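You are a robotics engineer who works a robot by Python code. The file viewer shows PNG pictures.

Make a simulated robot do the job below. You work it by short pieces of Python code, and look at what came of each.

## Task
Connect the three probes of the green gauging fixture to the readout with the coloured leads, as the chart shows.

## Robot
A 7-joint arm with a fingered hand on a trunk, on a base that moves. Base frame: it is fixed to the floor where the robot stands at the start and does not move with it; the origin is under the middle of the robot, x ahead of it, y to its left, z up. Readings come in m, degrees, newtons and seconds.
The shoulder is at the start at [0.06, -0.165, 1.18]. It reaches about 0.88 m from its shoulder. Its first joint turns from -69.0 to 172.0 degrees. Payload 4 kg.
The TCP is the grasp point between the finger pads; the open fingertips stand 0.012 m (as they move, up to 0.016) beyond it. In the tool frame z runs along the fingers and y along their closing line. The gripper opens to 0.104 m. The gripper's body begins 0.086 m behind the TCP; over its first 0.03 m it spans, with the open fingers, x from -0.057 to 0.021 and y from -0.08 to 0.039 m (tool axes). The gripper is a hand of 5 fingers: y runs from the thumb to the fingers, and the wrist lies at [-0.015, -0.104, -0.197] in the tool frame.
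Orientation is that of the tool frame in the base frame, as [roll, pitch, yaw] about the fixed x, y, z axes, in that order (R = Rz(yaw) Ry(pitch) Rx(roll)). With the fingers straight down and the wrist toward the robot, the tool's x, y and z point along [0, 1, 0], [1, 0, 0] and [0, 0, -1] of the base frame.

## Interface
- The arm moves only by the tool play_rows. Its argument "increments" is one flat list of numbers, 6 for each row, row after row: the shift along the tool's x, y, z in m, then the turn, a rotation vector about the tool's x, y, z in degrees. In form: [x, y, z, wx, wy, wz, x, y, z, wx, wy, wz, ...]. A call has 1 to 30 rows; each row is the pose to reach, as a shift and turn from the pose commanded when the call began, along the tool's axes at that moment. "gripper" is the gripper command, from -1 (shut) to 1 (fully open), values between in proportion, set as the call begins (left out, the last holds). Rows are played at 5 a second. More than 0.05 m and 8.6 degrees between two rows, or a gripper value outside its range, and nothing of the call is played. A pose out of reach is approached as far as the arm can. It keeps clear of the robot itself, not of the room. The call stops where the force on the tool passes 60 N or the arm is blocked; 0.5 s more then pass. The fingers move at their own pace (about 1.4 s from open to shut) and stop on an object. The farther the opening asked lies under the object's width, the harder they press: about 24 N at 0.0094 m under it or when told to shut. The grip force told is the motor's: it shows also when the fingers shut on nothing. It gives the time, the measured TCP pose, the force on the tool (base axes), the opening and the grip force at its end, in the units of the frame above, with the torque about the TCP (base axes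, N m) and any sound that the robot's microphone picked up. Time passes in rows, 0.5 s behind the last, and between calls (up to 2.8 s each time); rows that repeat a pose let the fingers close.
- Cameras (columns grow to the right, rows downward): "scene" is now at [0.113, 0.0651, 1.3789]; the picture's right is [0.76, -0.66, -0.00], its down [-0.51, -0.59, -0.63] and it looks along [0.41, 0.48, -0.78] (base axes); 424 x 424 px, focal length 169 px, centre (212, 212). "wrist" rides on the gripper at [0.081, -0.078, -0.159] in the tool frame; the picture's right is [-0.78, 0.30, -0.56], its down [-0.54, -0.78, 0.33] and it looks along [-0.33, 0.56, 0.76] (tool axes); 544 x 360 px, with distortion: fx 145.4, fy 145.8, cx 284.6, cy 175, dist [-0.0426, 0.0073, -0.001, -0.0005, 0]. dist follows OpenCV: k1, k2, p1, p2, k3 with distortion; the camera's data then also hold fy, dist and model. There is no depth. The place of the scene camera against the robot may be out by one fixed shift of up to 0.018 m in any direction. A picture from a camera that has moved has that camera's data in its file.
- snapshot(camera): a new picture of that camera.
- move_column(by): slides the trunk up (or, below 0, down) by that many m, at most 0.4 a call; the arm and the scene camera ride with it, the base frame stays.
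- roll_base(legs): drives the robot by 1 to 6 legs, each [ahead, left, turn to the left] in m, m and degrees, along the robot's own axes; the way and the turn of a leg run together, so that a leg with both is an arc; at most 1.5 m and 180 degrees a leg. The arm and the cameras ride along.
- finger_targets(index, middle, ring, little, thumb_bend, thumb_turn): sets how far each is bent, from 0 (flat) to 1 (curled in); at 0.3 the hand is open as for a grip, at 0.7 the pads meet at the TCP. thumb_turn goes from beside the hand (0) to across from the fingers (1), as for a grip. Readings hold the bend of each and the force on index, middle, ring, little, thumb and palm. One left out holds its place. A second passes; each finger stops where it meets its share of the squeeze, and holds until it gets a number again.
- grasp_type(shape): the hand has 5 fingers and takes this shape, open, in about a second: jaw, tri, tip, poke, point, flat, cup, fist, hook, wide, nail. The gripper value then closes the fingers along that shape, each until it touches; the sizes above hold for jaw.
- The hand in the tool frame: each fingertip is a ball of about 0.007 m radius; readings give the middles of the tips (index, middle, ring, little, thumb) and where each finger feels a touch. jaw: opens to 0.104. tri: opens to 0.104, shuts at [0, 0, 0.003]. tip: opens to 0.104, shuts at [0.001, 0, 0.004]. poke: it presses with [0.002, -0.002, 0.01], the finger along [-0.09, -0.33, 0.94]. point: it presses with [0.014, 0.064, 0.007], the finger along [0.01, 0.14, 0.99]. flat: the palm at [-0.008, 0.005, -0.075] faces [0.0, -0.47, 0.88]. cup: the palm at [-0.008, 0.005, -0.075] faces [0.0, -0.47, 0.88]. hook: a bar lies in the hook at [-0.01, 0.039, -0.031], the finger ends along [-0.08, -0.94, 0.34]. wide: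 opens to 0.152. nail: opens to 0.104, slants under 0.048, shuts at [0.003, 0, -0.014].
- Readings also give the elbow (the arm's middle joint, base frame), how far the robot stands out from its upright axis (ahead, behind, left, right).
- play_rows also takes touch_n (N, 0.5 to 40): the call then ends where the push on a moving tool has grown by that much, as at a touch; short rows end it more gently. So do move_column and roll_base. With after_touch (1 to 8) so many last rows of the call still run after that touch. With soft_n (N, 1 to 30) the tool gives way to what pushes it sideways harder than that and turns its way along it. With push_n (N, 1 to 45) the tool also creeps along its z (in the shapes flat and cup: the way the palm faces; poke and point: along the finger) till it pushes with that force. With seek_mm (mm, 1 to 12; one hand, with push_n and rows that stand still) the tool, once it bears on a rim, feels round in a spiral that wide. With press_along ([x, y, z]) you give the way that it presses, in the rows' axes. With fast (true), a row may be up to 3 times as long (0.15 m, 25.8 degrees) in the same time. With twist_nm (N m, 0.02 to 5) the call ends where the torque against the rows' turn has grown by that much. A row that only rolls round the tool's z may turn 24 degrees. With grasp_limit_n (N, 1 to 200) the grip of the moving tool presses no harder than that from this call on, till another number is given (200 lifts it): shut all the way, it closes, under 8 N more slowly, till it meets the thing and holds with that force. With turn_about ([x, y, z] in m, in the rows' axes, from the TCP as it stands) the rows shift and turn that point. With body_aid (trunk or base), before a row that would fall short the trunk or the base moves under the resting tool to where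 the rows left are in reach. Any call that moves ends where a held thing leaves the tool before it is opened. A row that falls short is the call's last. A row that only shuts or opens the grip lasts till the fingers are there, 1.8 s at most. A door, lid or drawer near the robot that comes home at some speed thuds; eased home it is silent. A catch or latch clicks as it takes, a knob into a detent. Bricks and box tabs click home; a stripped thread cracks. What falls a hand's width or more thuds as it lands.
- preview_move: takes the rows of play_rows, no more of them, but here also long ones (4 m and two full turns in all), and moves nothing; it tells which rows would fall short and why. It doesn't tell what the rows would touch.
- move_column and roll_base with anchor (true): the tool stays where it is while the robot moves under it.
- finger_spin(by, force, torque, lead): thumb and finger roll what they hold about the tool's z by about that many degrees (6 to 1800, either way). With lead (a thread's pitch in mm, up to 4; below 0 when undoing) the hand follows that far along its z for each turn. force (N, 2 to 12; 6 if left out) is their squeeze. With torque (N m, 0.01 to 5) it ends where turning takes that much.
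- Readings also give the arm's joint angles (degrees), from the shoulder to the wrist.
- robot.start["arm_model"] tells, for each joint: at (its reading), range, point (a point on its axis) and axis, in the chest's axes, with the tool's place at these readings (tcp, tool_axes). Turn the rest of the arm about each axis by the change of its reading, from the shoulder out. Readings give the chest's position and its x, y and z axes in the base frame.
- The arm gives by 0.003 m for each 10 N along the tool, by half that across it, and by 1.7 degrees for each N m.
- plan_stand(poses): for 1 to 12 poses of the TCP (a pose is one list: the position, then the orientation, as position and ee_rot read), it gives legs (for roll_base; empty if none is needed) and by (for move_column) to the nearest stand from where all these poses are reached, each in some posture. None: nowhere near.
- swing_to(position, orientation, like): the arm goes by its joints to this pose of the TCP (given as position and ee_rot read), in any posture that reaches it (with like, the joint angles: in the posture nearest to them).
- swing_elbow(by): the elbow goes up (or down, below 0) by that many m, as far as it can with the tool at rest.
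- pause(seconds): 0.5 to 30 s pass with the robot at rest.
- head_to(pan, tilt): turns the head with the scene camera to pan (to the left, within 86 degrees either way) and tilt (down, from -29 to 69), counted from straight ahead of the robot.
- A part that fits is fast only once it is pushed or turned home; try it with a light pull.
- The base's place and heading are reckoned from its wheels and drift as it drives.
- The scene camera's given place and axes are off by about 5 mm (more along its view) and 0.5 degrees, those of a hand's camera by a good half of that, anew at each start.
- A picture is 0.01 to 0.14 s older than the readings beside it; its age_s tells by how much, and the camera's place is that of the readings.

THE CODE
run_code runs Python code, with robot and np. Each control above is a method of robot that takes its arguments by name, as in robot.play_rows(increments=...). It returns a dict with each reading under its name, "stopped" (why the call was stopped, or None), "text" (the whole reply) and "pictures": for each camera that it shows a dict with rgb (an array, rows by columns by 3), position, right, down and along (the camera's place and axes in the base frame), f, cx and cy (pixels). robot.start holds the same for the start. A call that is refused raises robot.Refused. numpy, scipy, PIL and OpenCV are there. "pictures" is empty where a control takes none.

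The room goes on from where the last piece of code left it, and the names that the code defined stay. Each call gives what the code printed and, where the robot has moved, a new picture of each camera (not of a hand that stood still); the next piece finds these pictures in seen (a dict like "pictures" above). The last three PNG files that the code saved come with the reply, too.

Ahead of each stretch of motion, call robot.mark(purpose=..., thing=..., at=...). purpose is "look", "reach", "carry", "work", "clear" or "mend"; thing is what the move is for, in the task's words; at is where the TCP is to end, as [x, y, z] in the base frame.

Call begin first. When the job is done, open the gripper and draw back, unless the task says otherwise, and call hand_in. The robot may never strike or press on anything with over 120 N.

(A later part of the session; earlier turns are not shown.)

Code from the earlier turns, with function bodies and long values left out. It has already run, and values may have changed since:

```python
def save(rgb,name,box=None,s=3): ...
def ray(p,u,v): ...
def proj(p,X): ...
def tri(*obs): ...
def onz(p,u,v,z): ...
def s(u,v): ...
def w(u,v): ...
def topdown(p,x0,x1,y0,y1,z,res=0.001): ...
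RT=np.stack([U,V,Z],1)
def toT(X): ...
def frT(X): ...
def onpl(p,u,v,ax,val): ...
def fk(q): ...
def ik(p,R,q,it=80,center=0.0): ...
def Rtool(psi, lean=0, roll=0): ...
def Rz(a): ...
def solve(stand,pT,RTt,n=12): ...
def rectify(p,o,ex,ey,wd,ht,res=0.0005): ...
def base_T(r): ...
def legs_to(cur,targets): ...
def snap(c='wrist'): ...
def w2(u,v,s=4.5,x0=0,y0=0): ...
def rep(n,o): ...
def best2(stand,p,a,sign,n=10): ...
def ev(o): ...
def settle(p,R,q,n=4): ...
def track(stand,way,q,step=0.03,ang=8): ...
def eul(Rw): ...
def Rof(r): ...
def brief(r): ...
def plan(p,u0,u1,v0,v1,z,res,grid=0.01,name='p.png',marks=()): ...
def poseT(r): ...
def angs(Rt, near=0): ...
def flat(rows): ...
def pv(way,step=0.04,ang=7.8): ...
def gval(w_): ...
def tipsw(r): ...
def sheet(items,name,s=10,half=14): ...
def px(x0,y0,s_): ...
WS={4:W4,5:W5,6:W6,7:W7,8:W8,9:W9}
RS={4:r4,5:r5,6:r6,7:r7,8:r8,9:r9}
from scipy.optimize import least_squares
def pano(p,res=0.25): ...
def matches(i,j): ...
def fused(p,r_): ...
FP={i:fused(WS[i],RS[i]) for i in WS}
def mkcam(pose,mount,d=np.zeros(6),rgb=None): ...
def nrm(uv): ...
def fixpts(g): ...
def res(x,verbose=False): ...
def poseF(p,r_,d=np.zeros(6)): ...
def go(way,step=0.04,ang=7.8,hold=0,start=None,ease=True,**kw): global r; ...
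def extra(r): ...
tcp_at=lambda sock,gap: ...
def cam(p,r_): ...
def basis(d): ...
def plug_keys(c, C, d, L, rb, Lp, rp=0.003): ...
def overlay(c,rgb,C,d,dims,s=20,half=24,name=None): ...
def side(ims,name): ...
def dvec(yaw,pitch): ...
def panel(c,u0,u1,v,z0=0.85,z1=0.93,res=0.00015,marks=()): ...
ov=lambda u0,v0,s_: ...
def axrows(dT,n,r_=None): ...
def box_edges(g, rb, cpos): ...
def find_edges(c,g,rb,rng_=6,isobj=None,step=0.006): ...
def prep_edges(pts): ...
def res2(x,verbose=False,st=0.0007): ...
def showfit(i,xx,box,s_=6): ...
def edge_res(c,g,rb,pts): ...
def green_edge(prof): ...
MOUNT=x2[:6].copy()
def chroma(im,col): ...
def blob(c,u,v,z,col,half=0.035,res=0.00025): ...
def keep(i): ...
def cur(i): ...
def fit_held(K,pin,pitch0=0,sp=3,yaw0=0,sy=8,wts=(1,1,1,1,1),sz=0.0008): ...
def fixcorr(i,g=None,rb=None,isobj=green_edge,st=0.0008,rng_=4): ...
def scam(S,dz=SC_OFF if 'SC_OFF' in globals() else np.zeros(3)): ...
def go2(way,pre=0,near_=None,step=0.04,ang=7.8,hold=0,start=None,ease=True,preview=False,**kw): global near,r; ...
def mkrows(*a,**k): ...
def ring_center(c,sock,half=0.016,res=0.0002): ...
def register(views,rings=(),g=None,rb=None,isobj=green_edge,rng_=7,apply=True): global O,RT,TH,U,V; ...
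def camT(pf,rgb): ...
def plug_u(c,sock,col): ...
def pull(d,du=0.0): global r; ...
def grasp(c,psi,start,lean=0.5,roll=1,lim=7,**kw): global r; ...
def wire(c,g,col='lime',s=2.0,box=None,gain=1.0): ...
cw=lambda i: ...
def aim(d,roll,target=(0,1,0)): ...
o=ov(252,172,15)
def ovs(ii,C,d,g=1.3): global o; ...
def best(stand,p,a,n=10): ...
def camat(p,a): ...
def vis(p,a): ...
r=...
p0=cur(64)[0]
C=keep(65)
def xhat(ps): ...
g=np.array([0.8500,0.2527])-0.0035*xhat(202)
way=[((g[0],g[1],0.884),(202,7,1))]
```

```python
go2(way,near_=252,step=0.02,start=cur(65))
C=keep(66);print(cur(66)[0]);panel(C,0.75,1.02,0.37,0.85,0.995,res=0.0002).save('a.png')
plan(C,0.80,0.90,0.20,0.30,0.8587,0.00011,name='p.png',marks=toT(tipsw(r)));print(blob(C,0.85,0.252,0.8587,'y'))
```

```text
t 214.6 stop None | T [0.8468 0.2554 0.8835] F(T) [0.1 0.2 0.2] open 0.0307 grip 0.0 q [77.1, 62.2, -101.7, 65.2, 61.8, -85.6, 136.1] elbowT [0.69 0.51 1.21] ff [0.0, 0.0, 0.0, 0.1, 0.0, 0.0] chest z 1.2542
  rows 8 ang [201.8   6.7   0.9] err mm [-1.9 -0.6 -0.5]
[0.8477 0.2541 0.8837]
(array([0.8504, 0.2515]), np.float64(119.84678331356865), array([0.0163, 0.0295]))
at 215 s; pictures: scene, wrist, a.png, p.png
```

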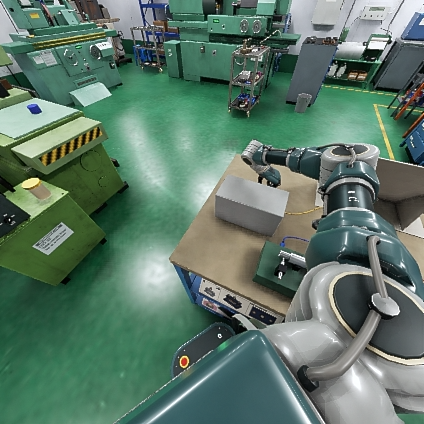

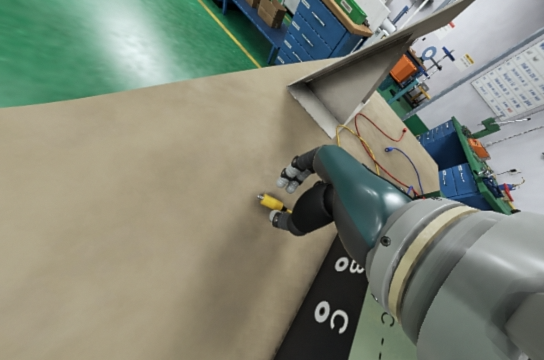

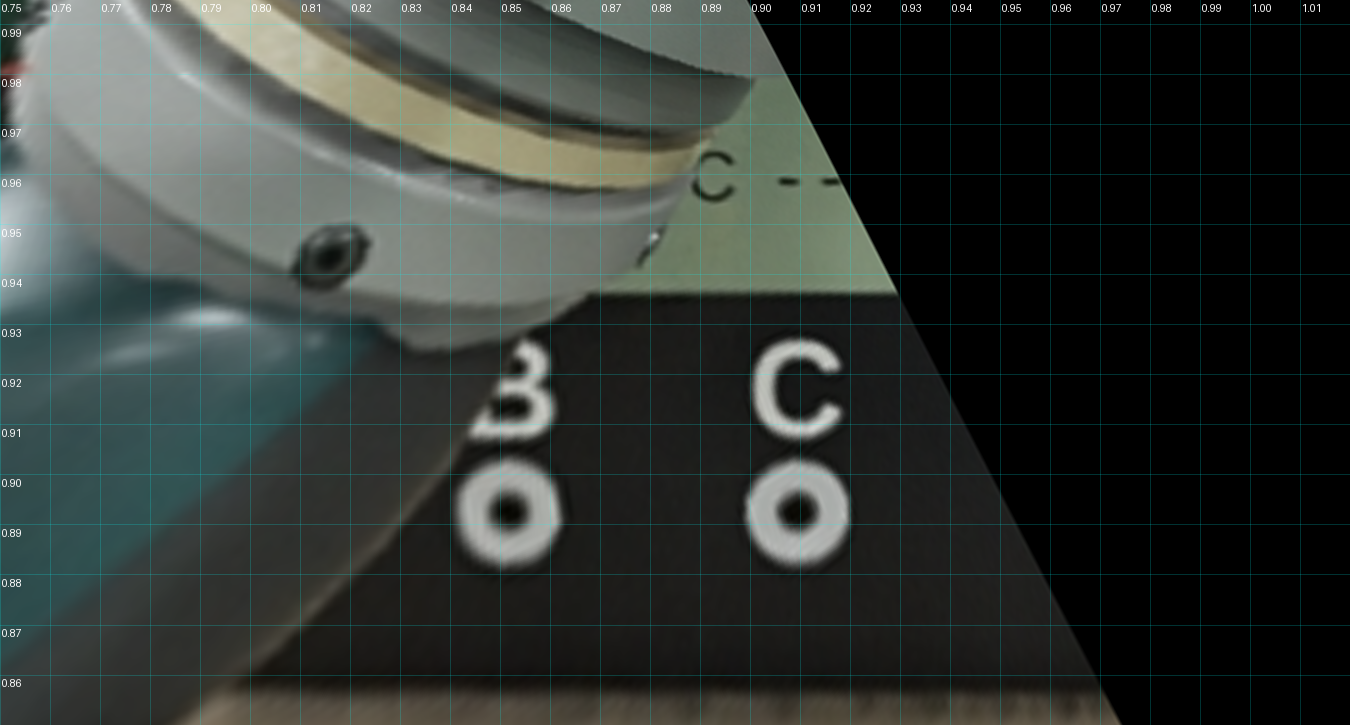

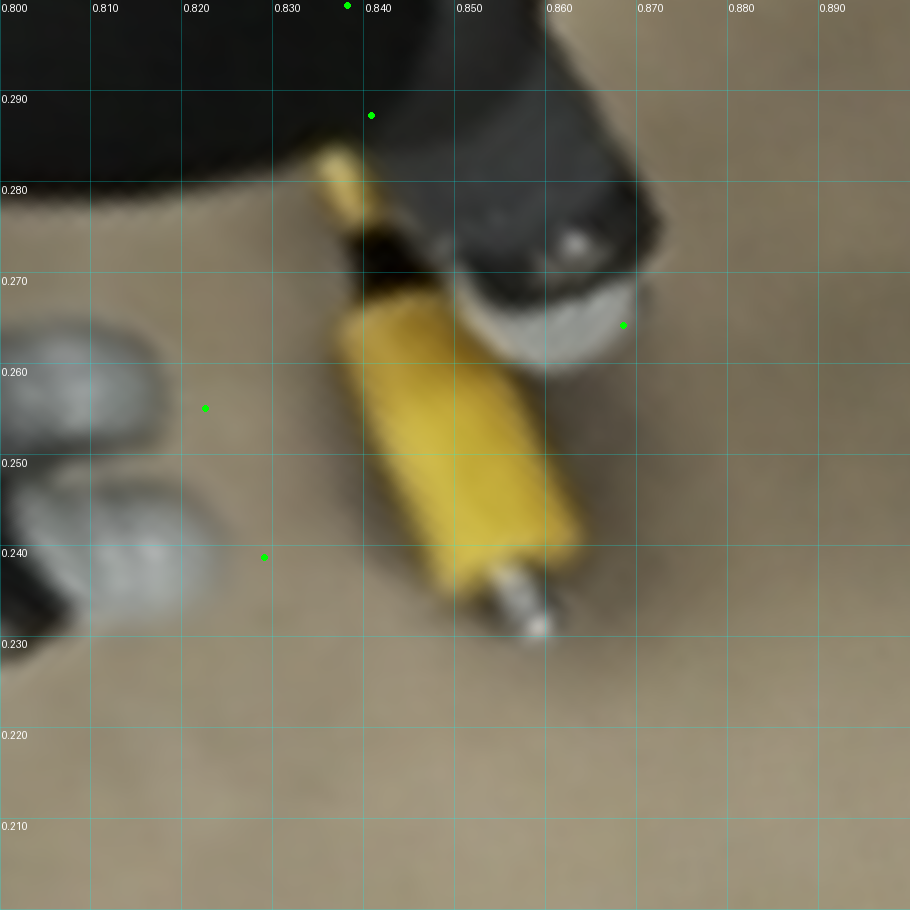

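```python
g=np.array([0.8501,0.2518])-0.0035*xhat(203.5)
robot.mark(purpose='reach',thing='yellow plug, regrip pin-forward',at=frT([g[0],g[1],0.862]).tolist())
grasp(g,203.5,cur(66),lean=7)
C=keep(67);print(cur(67)[0]);ovs((67,),np.array([0.0045,-0.0005,0.003]),dvec(0,7),g=1.5)
```

```text
t 216.4 stop stopped in row 6: the force on the tool changed by as much as was asked; the commanded pose now lies on the row's line, as far along as the tool got | T [0.8474 0.2555 0.8634] F(T) [-0.1 -0.7  1.2] open 0.0301 grip 0.1 q [74.5, 61.5, -101.6, 64.4, 60.8, -82.6, 136.2] elbowT [0.69 0.51 1.2 ] ff [0.1, 1.4, 0.1, 0.0, 0.0, 0.0] chest z 1.2541
  rows 6 ang [203.6   7.1   0.8] err mm [-1.3  0.5  6.4]
  >> stopped in row 6: the force on the tool changed by as much as was asked; the commanded pose now lies on the row's line, as far along as the tool got
[None, [-0.0131, 0.0209, 0.0124], None, None, None]
t 218.3 stop None | T [0.8473 0.2556 0.8629] F(T) [0. 0. 2.] open 0.0084 grip 7.3 q [74.4, 61.4, -101.5, 64.3, 60.9, -82.5, 136.2] elbowT [0.69 0.51 1.2 ] ff [4.1, 3.5, 0.0, 0.0, 7.6, 0.0] chest z 1.2542
  >> mean force: [0.03, -0.09, 2.06]
[[0.0091, 0.0102, 0.0043], [-0.0085, 0.0117, 0.0038], [-0.0247, -0.007, -0.062], [-0.0361, -0.0079, -0.0677], [-0.0001, -0.0144, 0.0033]] [[0.0086, 0.0049, 0.0055], [-0.0083, 0.0074, 0.0049], None, None, [-0.0002, -0.0098, 0.0037]]
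[0.8485 0.2545 0.8633]
origin 252 173
at 218 s; pictures: scene, wrist, sh.png
```

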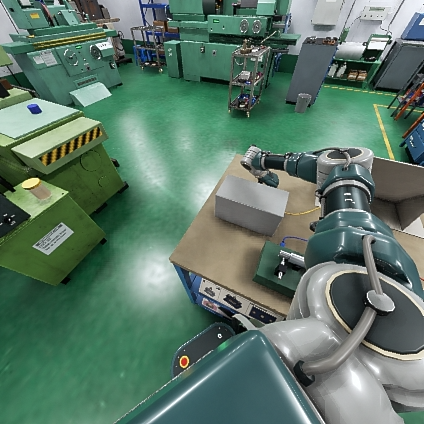

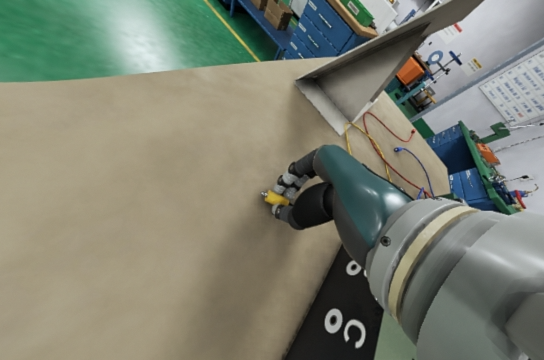

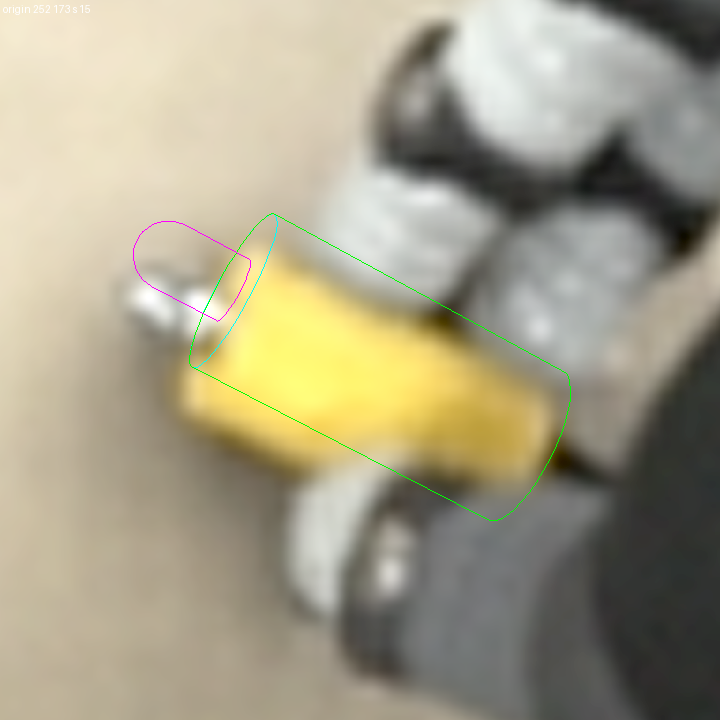

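```python
C2,d2,t2=fit_held([o(122,283),o(256,240),o(176,400),o(556,392),o(470,520)],(0,-0.0017,0.0040),pitch0=7,sp=1,yaw0=-5,sy=3,wts=(1,1,1,0.7,0))
ovs((67,),C2,d2,g=1.2)
print('lying axis',cur(67)[0]+cur(67)[1]@C2)
# ring pixel observations
guess={63:(0.372,[0.793,0.855,0.917,0.978],0.882),64:(0.372,[0.7935,0.8545,0.9155,0.976],0.885),65:(0.37,[0.796,0.852,0.9088,0.9655],0.8957),66:(0.37,[None,0.852,0.9095,None],0.8925),67:(0.37,[None,None,0.9095,None],0.8925)}
ROB=[]
for i,(v_,us,z_) in guess.items():
    for k,u_ in enumerate(us):
        if u_ is None: continue
        p_,sc_=ring_center(cw(i),np.array([u_,v_,z_]));ROB.append((i,k,proj(cw(i),frT(p_))));print(i,k,p_,round(sc_,2))
for k in range(4):
    X,e=tri(*[(cw(i),*uv) for i,kk,uv in ROB if kk==k]);print(k,toT(X),(e*1000).round(1))
```

```text
C [ 0.0038 -0.002   0.0044] yaw,pitch [-4.   6.8] sd [1.3 1. ] tip [ 0.0288 -0.0038  0.0074] res [-1.2  0.3 -0.3  0.9  1.3 -1.4  0.3  0.3  0.  -0.  -0.1 -0.  -0.2  0.3]
origin 251 174
lying axis [0.8521 0.2514 0.8594]
63 0 [0.7932 0.372  0.8822] 0.88
63 1 [0.855  0.372  0.8822] 0.87
63 2 [0.9164 0.372  0.8824] 0.81
63 3 [0.9784 0.372  0.8824] 0.61
64 0 [0.7935 0.372  0.8854] 0.89
64 1 [0.8545 0.372  0.8852] 0.89
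64 2 [0.9157 0.372  0.885 ] 0.88
64 3 [0.9768 0.372  0.885 ] 0.76
65 0 [0.796  0.37   0.8969] 0.92
65 1 [0.8524 0.37   0.8961] 0.96
65 2 [0.909  0.37   0.8957] 0.97
65 3 [0.9657 0.37   0.8951] 0.97
66 1 [0.8518 0.37   0.8925] 0.96
66 2 [0.9095 0.37   0.8927] 0.96
67 2 [0.9091 0.37   0.8923] 0.96
0 [0.792  0.3702 0.8916] [1.  0.5 1.4]
1 [0.8506 0.3704 0.8914] [1.1 0.5 1.1 0.8]
2 [0.9088 0.3703 0.8917] [1.  0.6 1.1 0.7 0.3]
3 [0.966  0.3698 0.8924] [0.7 0.4 1. ]
at 218 s; pictures: sh.png
```

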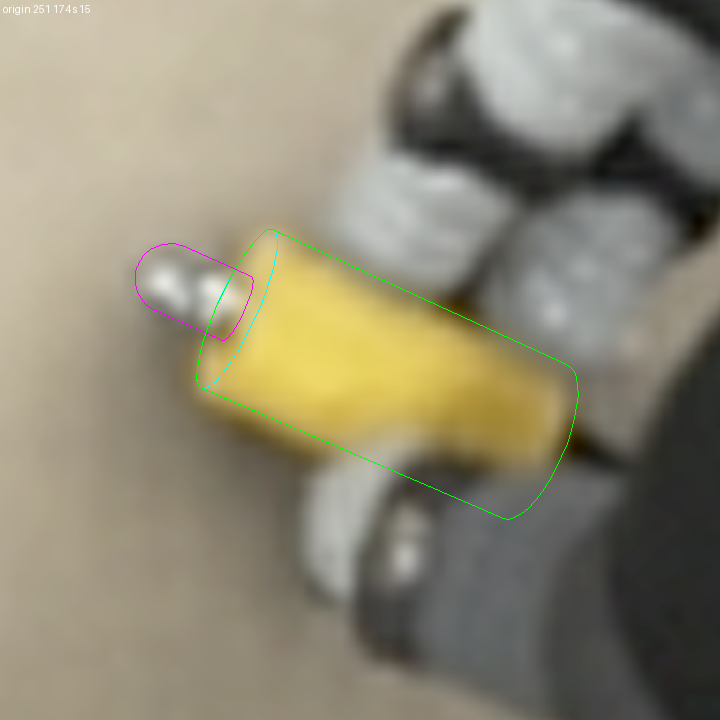

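```python
def socks(x): 
    d=np.array([np.cos(np.radians(x[3])),np.sin(np.radians(x[3])),0]);return np.array([x[:3]+d*x[4]*(k-1.5) for k in range(4)])
views=sorted({i for i,_,_ in ROB})
def f(x):
    Sx=socks(x);C={i:mkcam(FP[i],MOUNT+x[5:11],x[11+6*k:17+6*k]) for k,i in enumerate(views)}
    out=[(proj(C[i],frT(Sx[k]))-uv)/(0.25 if not(i in(63,64) and k==3) else 0.5) for i,k,uv in ROB]
    out+=[x[5:8]/0.0005,x[8:11]/np.radians(0.08),(x[11:].reshape(-1,6)/np.r_[[0.0006]*3,[np.radians(0.08)]*3]).ravel()]
    return np.concatenate(out)
x0=np.r_[0.879,0.3702,0.892,0,0.058,np.zeros(6+6*len(views))]
so=least_squares(f,x0,x_scale=np.r_[1e-3,1e-3,1e-3,0.1,np.full(7+6*len(views),1e-3)]);x=so.x;sd=np.sqrt(np.diag(np.linalg.inv(so.jac.T@so.jac)))
print(x[:5],(sd[:5]*1000).round(1));print(socks(x));print('mount',x[5:8]*1000,np.degrees(x[8:11]));print((x[11:].reshape(-1,6)[:,:3]@RT*1000).round(1));print(so.fun[:2*len(ROB)].round(1))
SR=socks(x);XS=x.copy()
```

```text
[ 0.8796  0.3703  0.8915 -0.0658  0.0581] [  0.4   0.7   1.1 112.9   0.3]
[[0.7924 0.3704 0.8915]
 [0.8505 0.3703 0.8915]
 [0.9087 0.3702 0.8915]
 [0.9668 0.3702 0.8915]]
mount [0.4411 0.4294 0.0057] [-0.0018  0.0417 -0.0302]
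[[ 0.2  0.4 -0.2]
 [-0.2 -0.  -0.1]
 [ 0.2 -0.5  0.1]
 [-0.3 -0.   0.1]
 [ 0.1  0.1  0.1]]
[ 0.  -0.7 -0.3  0.1  0.1  0.3 -0.2  0.4 -0.1 -0.   0.   0.   0.   0.1  0.1  0.2 -0.5 -0.4  0.4 -0.1  0.5 -0.2 -0.5  0.2  0.5  0.  -0.2 -0.2  0.1
  0.1]
at 218 s; pictures: none, as the robot has not moved
```

```python
save(WS[66]['rgb'],'a.png',box=(320,90,450,210),s=8)
sc=snap('scene');save(sc['rgb'],'s.png',box=(230,150,400,290),s=7)
plan(cw(66),0.05,0.75,0.2,0.72,0.854,0.0006,grid=0.05,name='p.png')
```

```text
at 218 s; pictures: a.png, s.png, p.png
```

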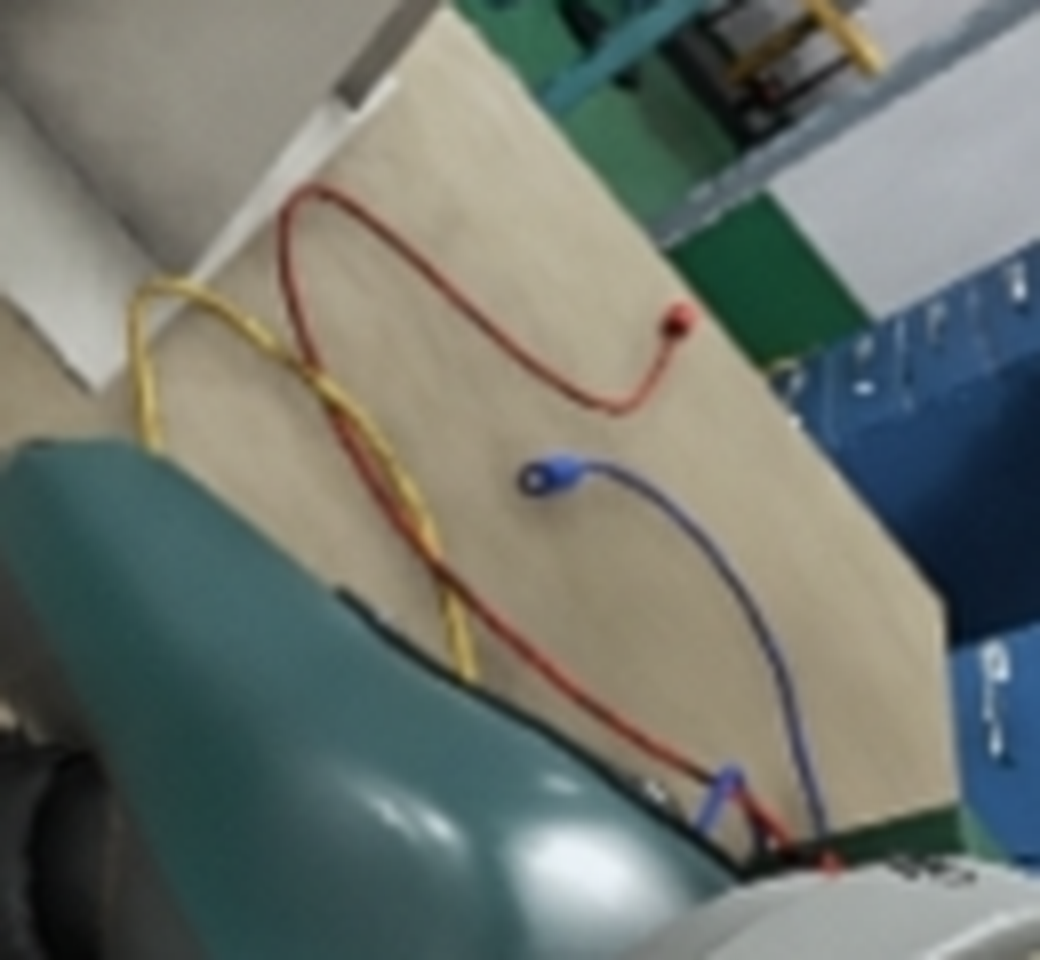

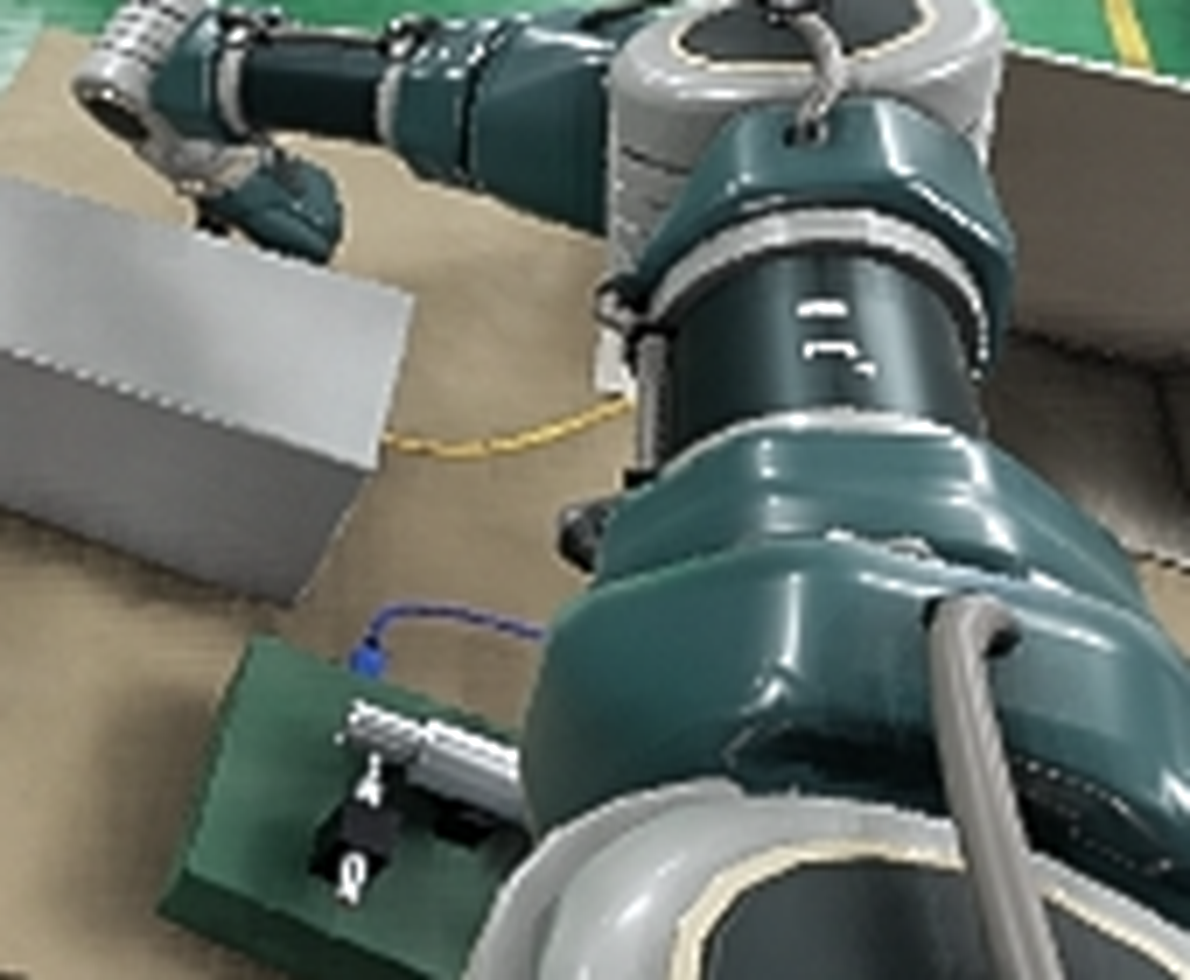

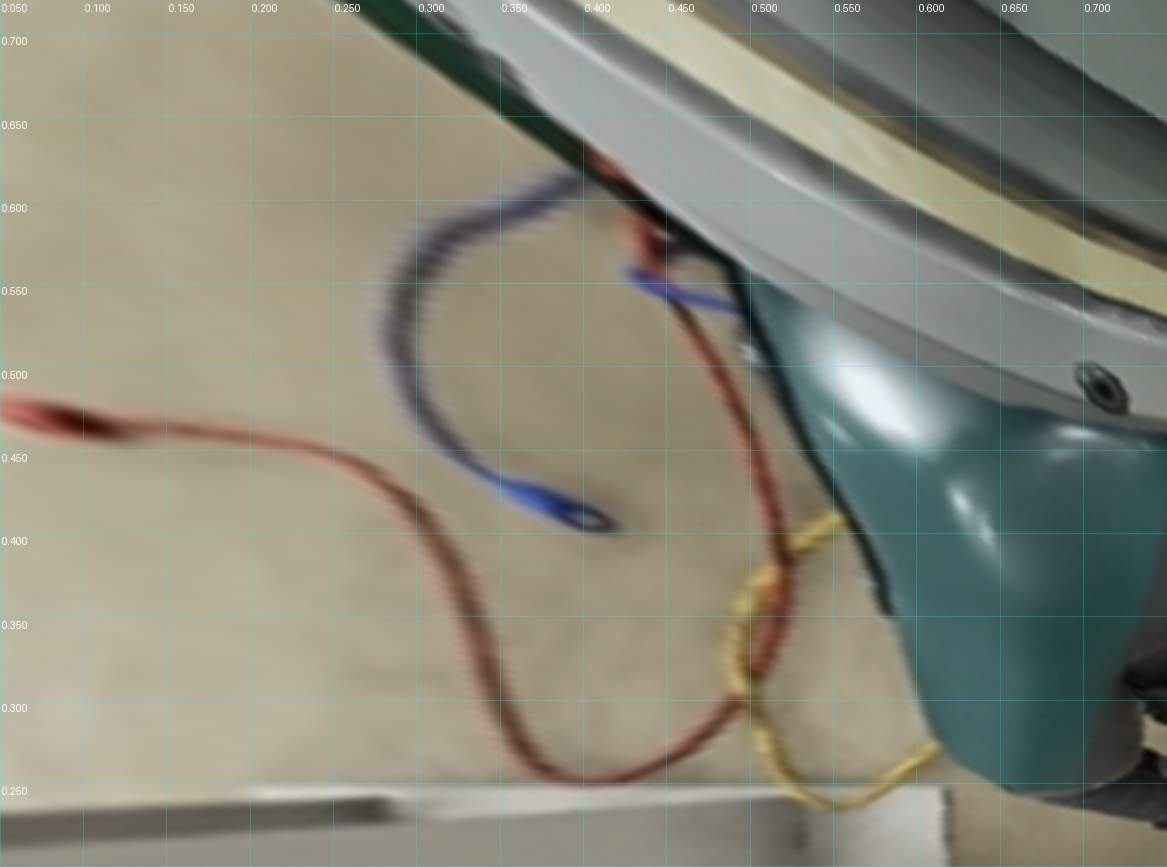

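```python
tip=t2.copy();d3=d2.copy();A=aim(d3,0);Ra=Rtool(*A);S=np.array([0.9668,0.3702,0.892]);print(A,tcp_at(S,0.06))
p0=cur(67)[0]
way=[((p0[0]+0.001,p0[1],0.882),(206,7,1)),((0.885,0.245,0.905),(265,7,0)),((0.945,0.258,0.903),(330,7,0)),(tcp_at(S,0.06),A)]
Y=go2(way+[(tcp_at(S,-0.012),A)],near_=204,step=0.025,start=cur(67),preview=True)
```

```text
(np.float64(356.03483368393466), np.float64(6.824659848515529), 0) [0.9685 0.2805 0.896 ]
24 every row is in reach
fingertips at the last pose, as now bent (base frame): [[1.279, 0.744, 0.893], [1.287, 0.728, 0.89], [1.278, 0.699, 0.954], [1.281, 0.688, 0.959], [1.26, 0.728, 0.892]]
at 218 s; pictures: scene, wrist
```

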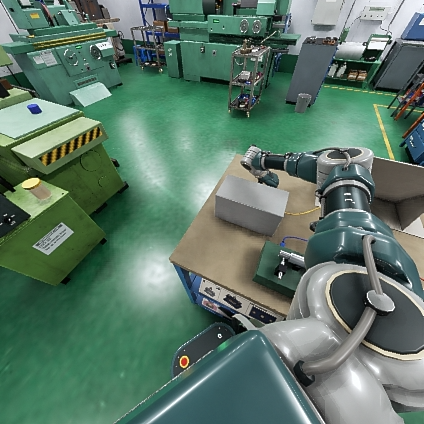

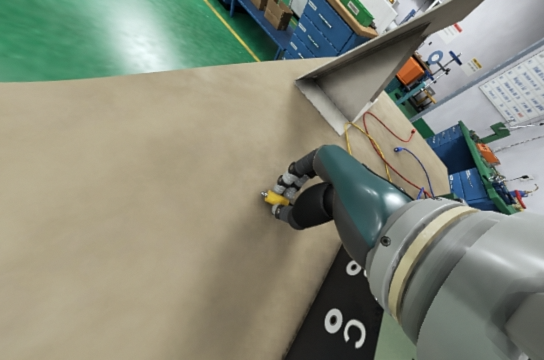

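```python
way[-1]=(tcp_at(S,0.065),A)
robot.mark(purpose='carry',thing='yellow plug to readout socket D',at=frT(tcp_at(S,0.0)).tolist())
go2(way,near_=204,step=0.025,start=cur(67),grasp_limit_n=11)
print(r['fingertips'],r.get('touch'))
C=keep(68);print(cur(68)[0],angs(cur(68)[1],360))
panel(C,0.75,1.02,0.3702,0.85,0.995,res=0.0002,marks=SR).save('a.png')
ovs((67,68),C2,d2,g=1.3)
```

```text
t 223.1 stop None | T [0.9678 0.2766 0.8958] F(T) [ 0.6  0.5 -0.3] open 0.0069 grip 10.9 q [67.2, 59.7, -82.5, 41.5, 129.8, -58.3, -64.4] elbowT [0.7  0.51 1.18] ff [5.8, 4.7, 0.1, 0.1, 9.9, 0.0] chest z 1.254
  rows 21 ang [355.9   7.   -0.1] err mm [-0.7  1.  -0.2]
[[0.009, 0.0094, 0.0052], [-0.0084, 0.0109, 0.0041], [-0.0262, -0.0048, -0.0663], [-0.0362, -0.0055, -0.0715], [-0.0001, -0.0144, 0.0033]] [[0.0079, 0.0053, 0.0056], [-0.0092, 0.0061, 0.0043], None, None, [-0.0001, -0.0098, 0.0055]]
[0.9679 0.2766 0.8959] [355.8947   7.0211  -0.113 ]
origin 251 174
at 223 s; pictures: scene, wrist, a.png, sh.png
```

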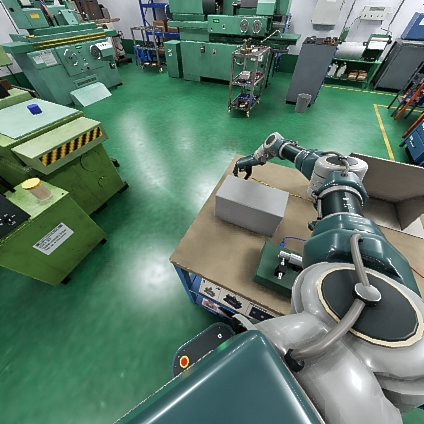

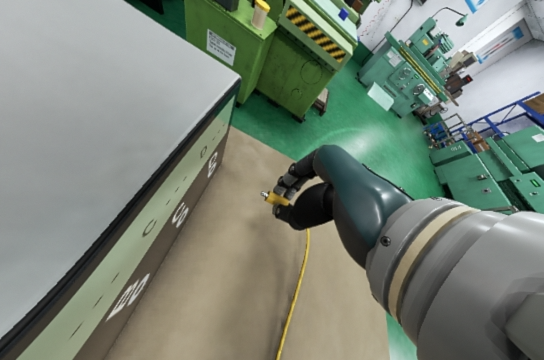

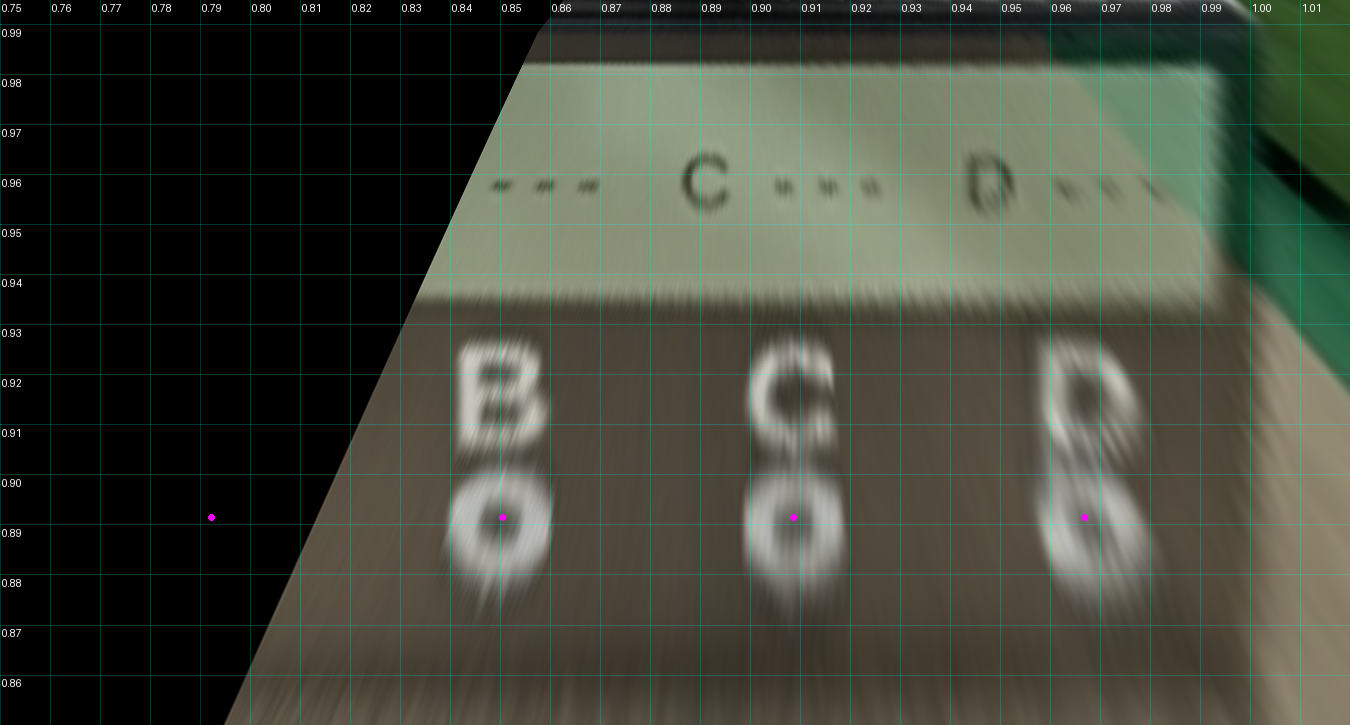

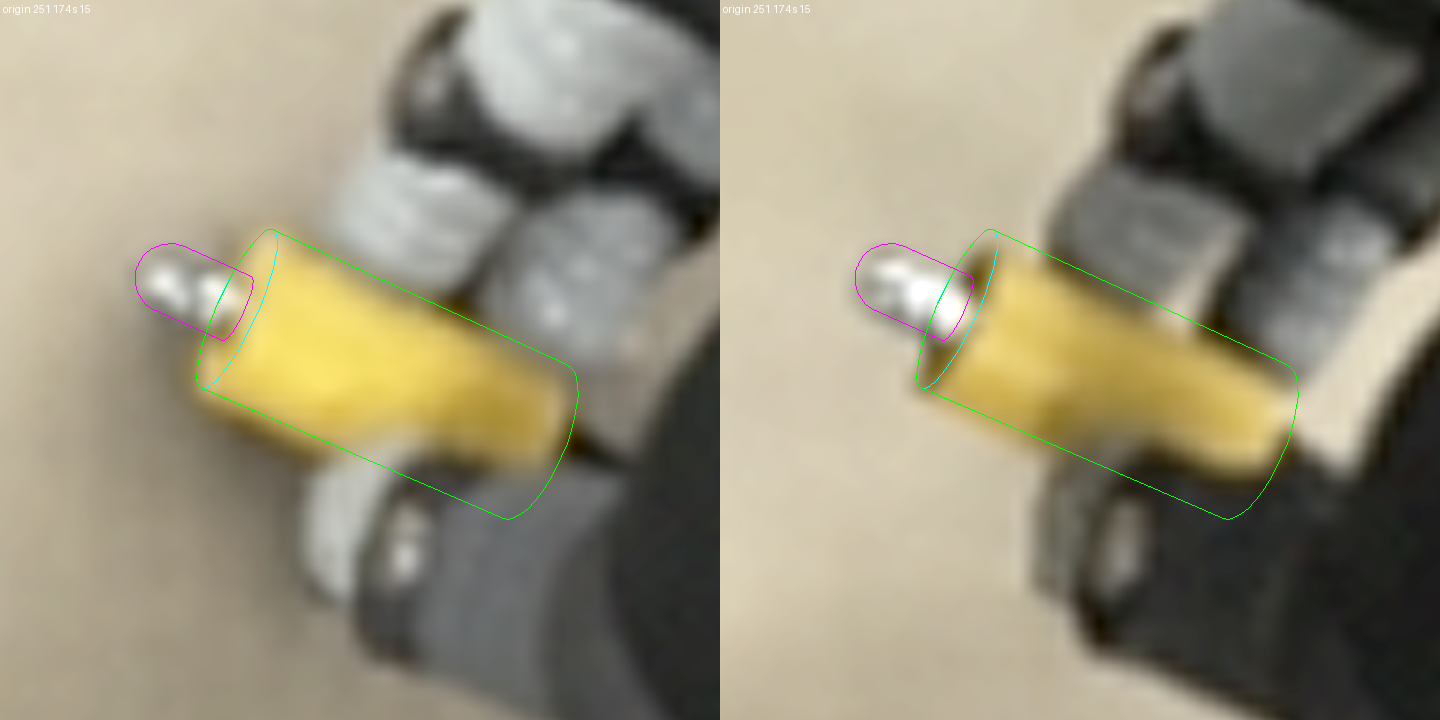

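```python
tip=np.array([0.0287,-0.0038,0.0076]);S=np.array([0.9670,0.3702,0.892])
robot.mark(purpose='work',thing='yellow plug into readout socket D',at=frT(tcp_at(S,-0.012)).tolist())
go2([(tcp_at(S,0.012),A)],near_=356,step=0.015,ang=2,start=cur(68))
C=keep(69);pf=cur(69);print(pf[0],angs(pf[1],360),'tip',pf[0]+pf[1]@tip-S)
go2([(tcp_at(S,0.006),A),(tcp_at(S,0.002),A),(tcp_at(S,-0.012),A)],near_=356,step=0.003,ang=2,start=pf,touch_n=3,ease=False)
print(r['fingertips'],r.get('touch'))
C=keep(70);pf=cur(70);print(pf[0],angs(pf[1],360),'tip',pf[0]+pf[1]@tip-S)
ovs((69,70),C2,d2,g=1.3)
```

```text
t 224.5 stop None | T [0.9661 0.3272 0.8951] F(T) [0.3 1.  0.2] open 0.0069 grip 11.1 q [68.7, 69.2, -88.6, 63.9, 127.6, -47.6, -54.7] elbowT [0.65 0.52 1.2 ] ff [5.8, 4.6, 0.1, 0.0, 9.9, 0.0] chest z 1.2514
  rows 5 ang [356.3   6.5  -0.3] err mm [-2.7 -1.4 -1. ]
[0.9664 0.3278 0.8954] [356.2911   6.5908  -0.2833] tip [-0.0025 -0.0129 -0.0009]
t 226.4 stop stopped in row 7: the force on the tool changed by as much as was asked; the commanded pose now lies on the row's line, as far along as the tool got | T [0.9684 0.3421 0.8968] F(T) [-1.   0.   1.4] open 0.0071 grip 10.8 q [68.8, 70.5, -89.0, 68.0, 125.5, -46.1, -51.1] elbowT [0.64 0.51 1.2 ] ff [5.5, 4.4, 0.0, 0.1, 10.6, 0.0] chest z 1.2514
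  rows 9 ang [355.9   6.9  -0. ] err mm [ -0.3 -10.5   0.7]
  >> stopped in row 7: the force on the tool changed by as much as was asked; the commanded pose now lies on the row's line, as far along as the tool got
[[0.0083, 0.009, 0.0046], [-0.0084, 0.0109, 0.0041], [-0.0262, -0.0048, -0.0663], [-0.0362, -0.0055, -0.0715], [-0.0006, -0.0134, 0.003]] [[0.0081, 0.0043, 0.0051], [-0.0089, 0.0063, 0.0049], None, None, [-0.0008, -0.0092, 0.0048]]
[0.9694 0.3425 0.8972] [355.9268   6.9478   0.0117] tip [0.0007 0.0019 0.0011]
origin 251 174
at 226 s; pictures: scene, wrist, sh.png
```

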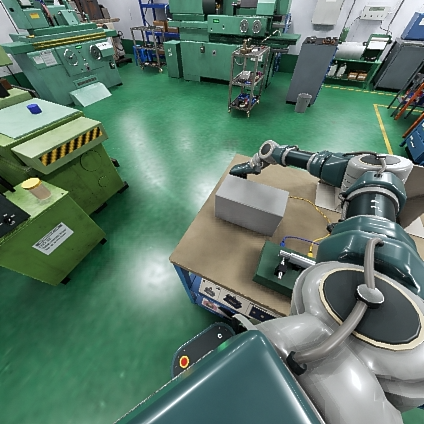

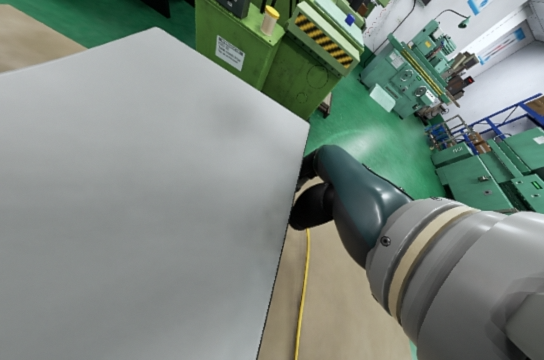

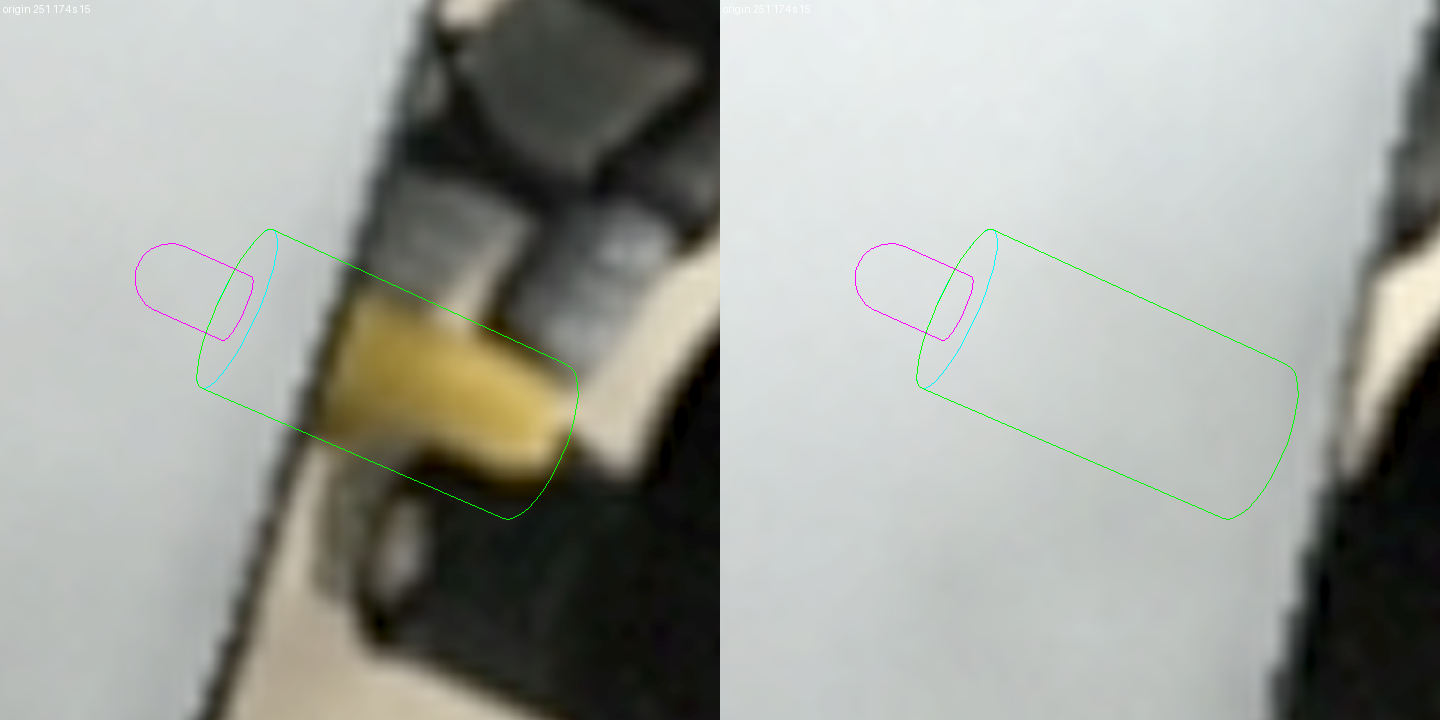

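```python
Fs=[]
for k in range(12):
    s_=robot.snapshot(camera='wrist')
    if 'force' in s_: Fs.append(np.r_[s_['force'],s_['ft_torque']])
print(list(s_.keys()));print(s_['text'][:300])
if Fs: Fs=np.array(Fs);print(Fs[:,:3]@RT,(Fs[:,:3]@RT).mean(0),(Fs[:,3:]@RT).mean(0))
for i in (54,45,32,70,69): print(i,np.array(RS[i]['force'])@RT,np.array(RS[i]['ft_torque'])@RT,RS[i]['fingertips'][:2],RS[i]['fingertips'][4])
```

```text
['stopped', 'text', 'taken', 'pictures']
taken
54 [-0.2806 -0.861   1.    ] [ 0.0141 -0.0174 -0.04  ] [[0.0078, 0.012, 0.0037], [-0.0092, 0.0111, 0.0034]] [0.0007, -0.0127, 0.0027]
45 [ 1.6066 -1.0578  0.3   ] [-0.005   0.0132 -0.02  ] [[0.0098, 0.0089, 0.004], [-0.0089, 0.0071, 0.004]] [-0.0003, -0.0173, 0.0029]
32 [ 0.9192 -0.6364 -0.6   ] [-0.0273  0.0124 -0.03  ] [[0.0085, 0.0139, 0.004], [-0.0088, 0.0111, 0.0045]] [-0.0005, -0.0135, 0.0028]
70 [-0.9849  0.0073  1.4   ] [ 0.0273 -0.0124  0.04  ] [[0.0083, 0.009, 0.0046], [-0.0084, 0.0109, 0.0041]] [-0.0006, -0.0134, 0.003]
69 [0.3219 0.9521 0.2   ] [-0.0174 -0.0141 -0.01  ] [[0.009, 0.0094, 0.0052], [-0.0084, 0.0109, 0.0041]] [-0.0001, -0.0144, 0.0033]
at 226 s; pictures: none, as the robot has not moved
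```

```python
rows=np.array(axrows([-0.0008,0.0055,-0.0003],4)).reshape(-1,6);rows=np.vstack([rows,rows[-1:],rows[-1:]])
r=robot.play_rows(increments=flat(rows),touch_n=8,grasp_limit_n=16);brief(r);extra(r);print(np.array(r.get('mean force',[0,0,0]))@RT,np.array(r['ft_torque'])@RT,r['fingertips'],r.get('touch'))
C=keep(71);pf=cur(71);print(pf[0],angs(pf[1],360),'tip',pf[0]+pf[1]@tip-S)
save(WS[71]['rgb'],'w.png',box=(230,130,380,300),s=6)
```

```text
t 227.9 stop None | T [0.9697 0.3452 0.8971] F(T) [ 1.  -6.3  1.2] open 0.0064 grip 15.9 q [68.8, 71.3, -89.0, 69.7, 124.8, -45.2, -50.0] elbowT [0.63 0.51 1.21] ff [9.2, 6.8, 0.0, 0.0, 14.9, 0.1] chest z 1.2527
  >> mean force: [3.65, -5.17, 1.04]
[ 1.1894 -6.2159  1.04  ] [ 0.0132  0.005  -0.03  ] [[0.0084, 0.0082, 0.0039], [-0.0071, 0.0095, 0.0027], [-0.0262, -0.0048, -0.0663], [-0.0362, -0.0055, -0.0715], [-0.0006, -0.0134, 0.003]] [[0.0087, 0.004, 0.005], [-0.0081, 0.0065, 0.0048], None, None, [-0.0003, -0.0093, 0.0053]]
[0.9695 0.3447 0.8968] [355.7975   6.8241  -0.0769] tip [0.0009 0.0041 0.0007]
at 228 s; pictures: scene, wrist, w.png
```

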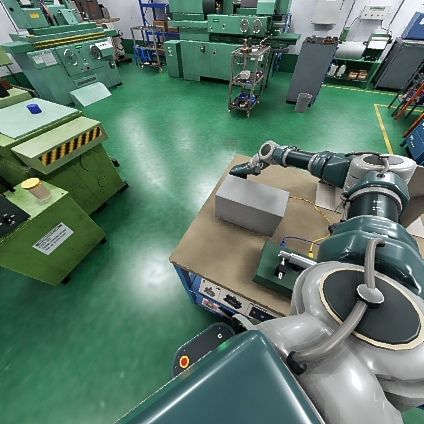

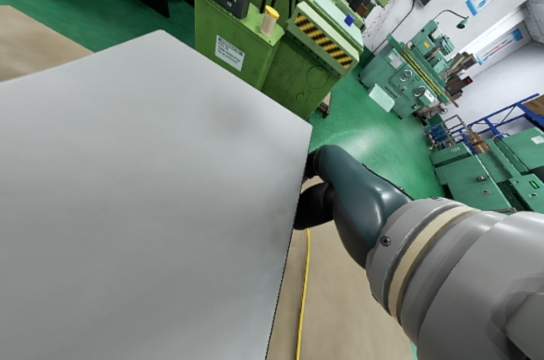

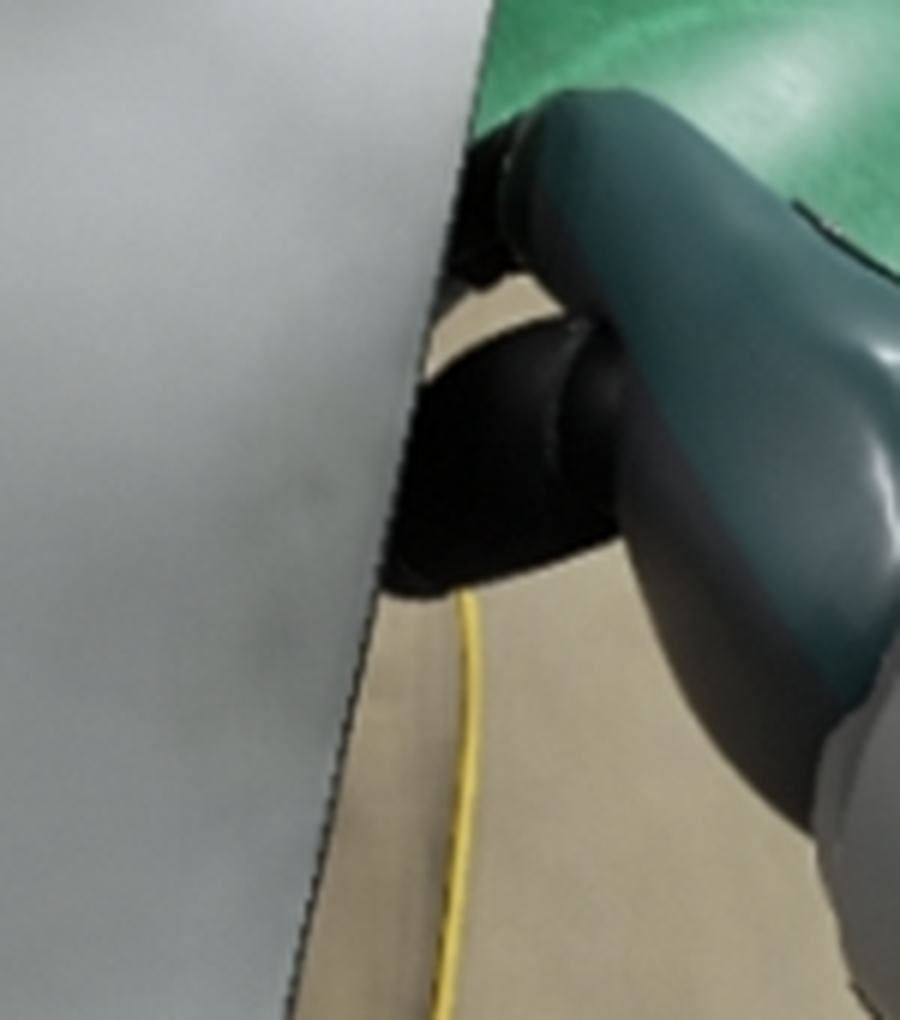

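```python
r=robot.play_rows(increments=axrows([0.0003,0.008,0.0002],5),touch_n=9,grasp_limit_n=19);brief(r);extra(r);print(np.array(r['ft_torque'])@RT,r['fingertips'],r.get('touch'))
C=keep(72);pf=cur(72);print(pf[0],angs(pf[1],360),'tip',pf[0]+pf[1]@tip-S)
save(WS[72]['rgb'],'w.png',box=(230,130,380,300),s=6)
```

```text
t 229.2 stop None | T [0.9683 0.3478 0.8978] F(T) [  0.3 -12.1   1.3] open 0.0055 grip 19.1 q [68.9, 72.1, -89.2, 71.6, 123.6, -44.1, -48.5] elbowT [0.63 0.52 1.21] ff [10.0, 9.4, 0.1, 0.0, 18.4, 0.1] chest z 1.2523
[-0.067  -0.0025 -0.03  ] [[0.0084, 0.0082, 0.0039], [-0.0093, 0.0102, 0.0038], [-0.0262, -0.0048, -0.0663], [-0.0362, -0.0055, -0.0715], [-0.001, -0.0128, 0.0021]] [[0.0096, 0.0042, 0.0047], [-0.0093, 0.0054, 0.0049], None, None, [-0.0009, -0.009, 0.0053]]
[0.9695 0.348  0.8975] [355.5188   6.4744  -0.1623] tip [0.001  0.0073 0.0012]
at 229 s; pictures: scene, wrist, w.png
```

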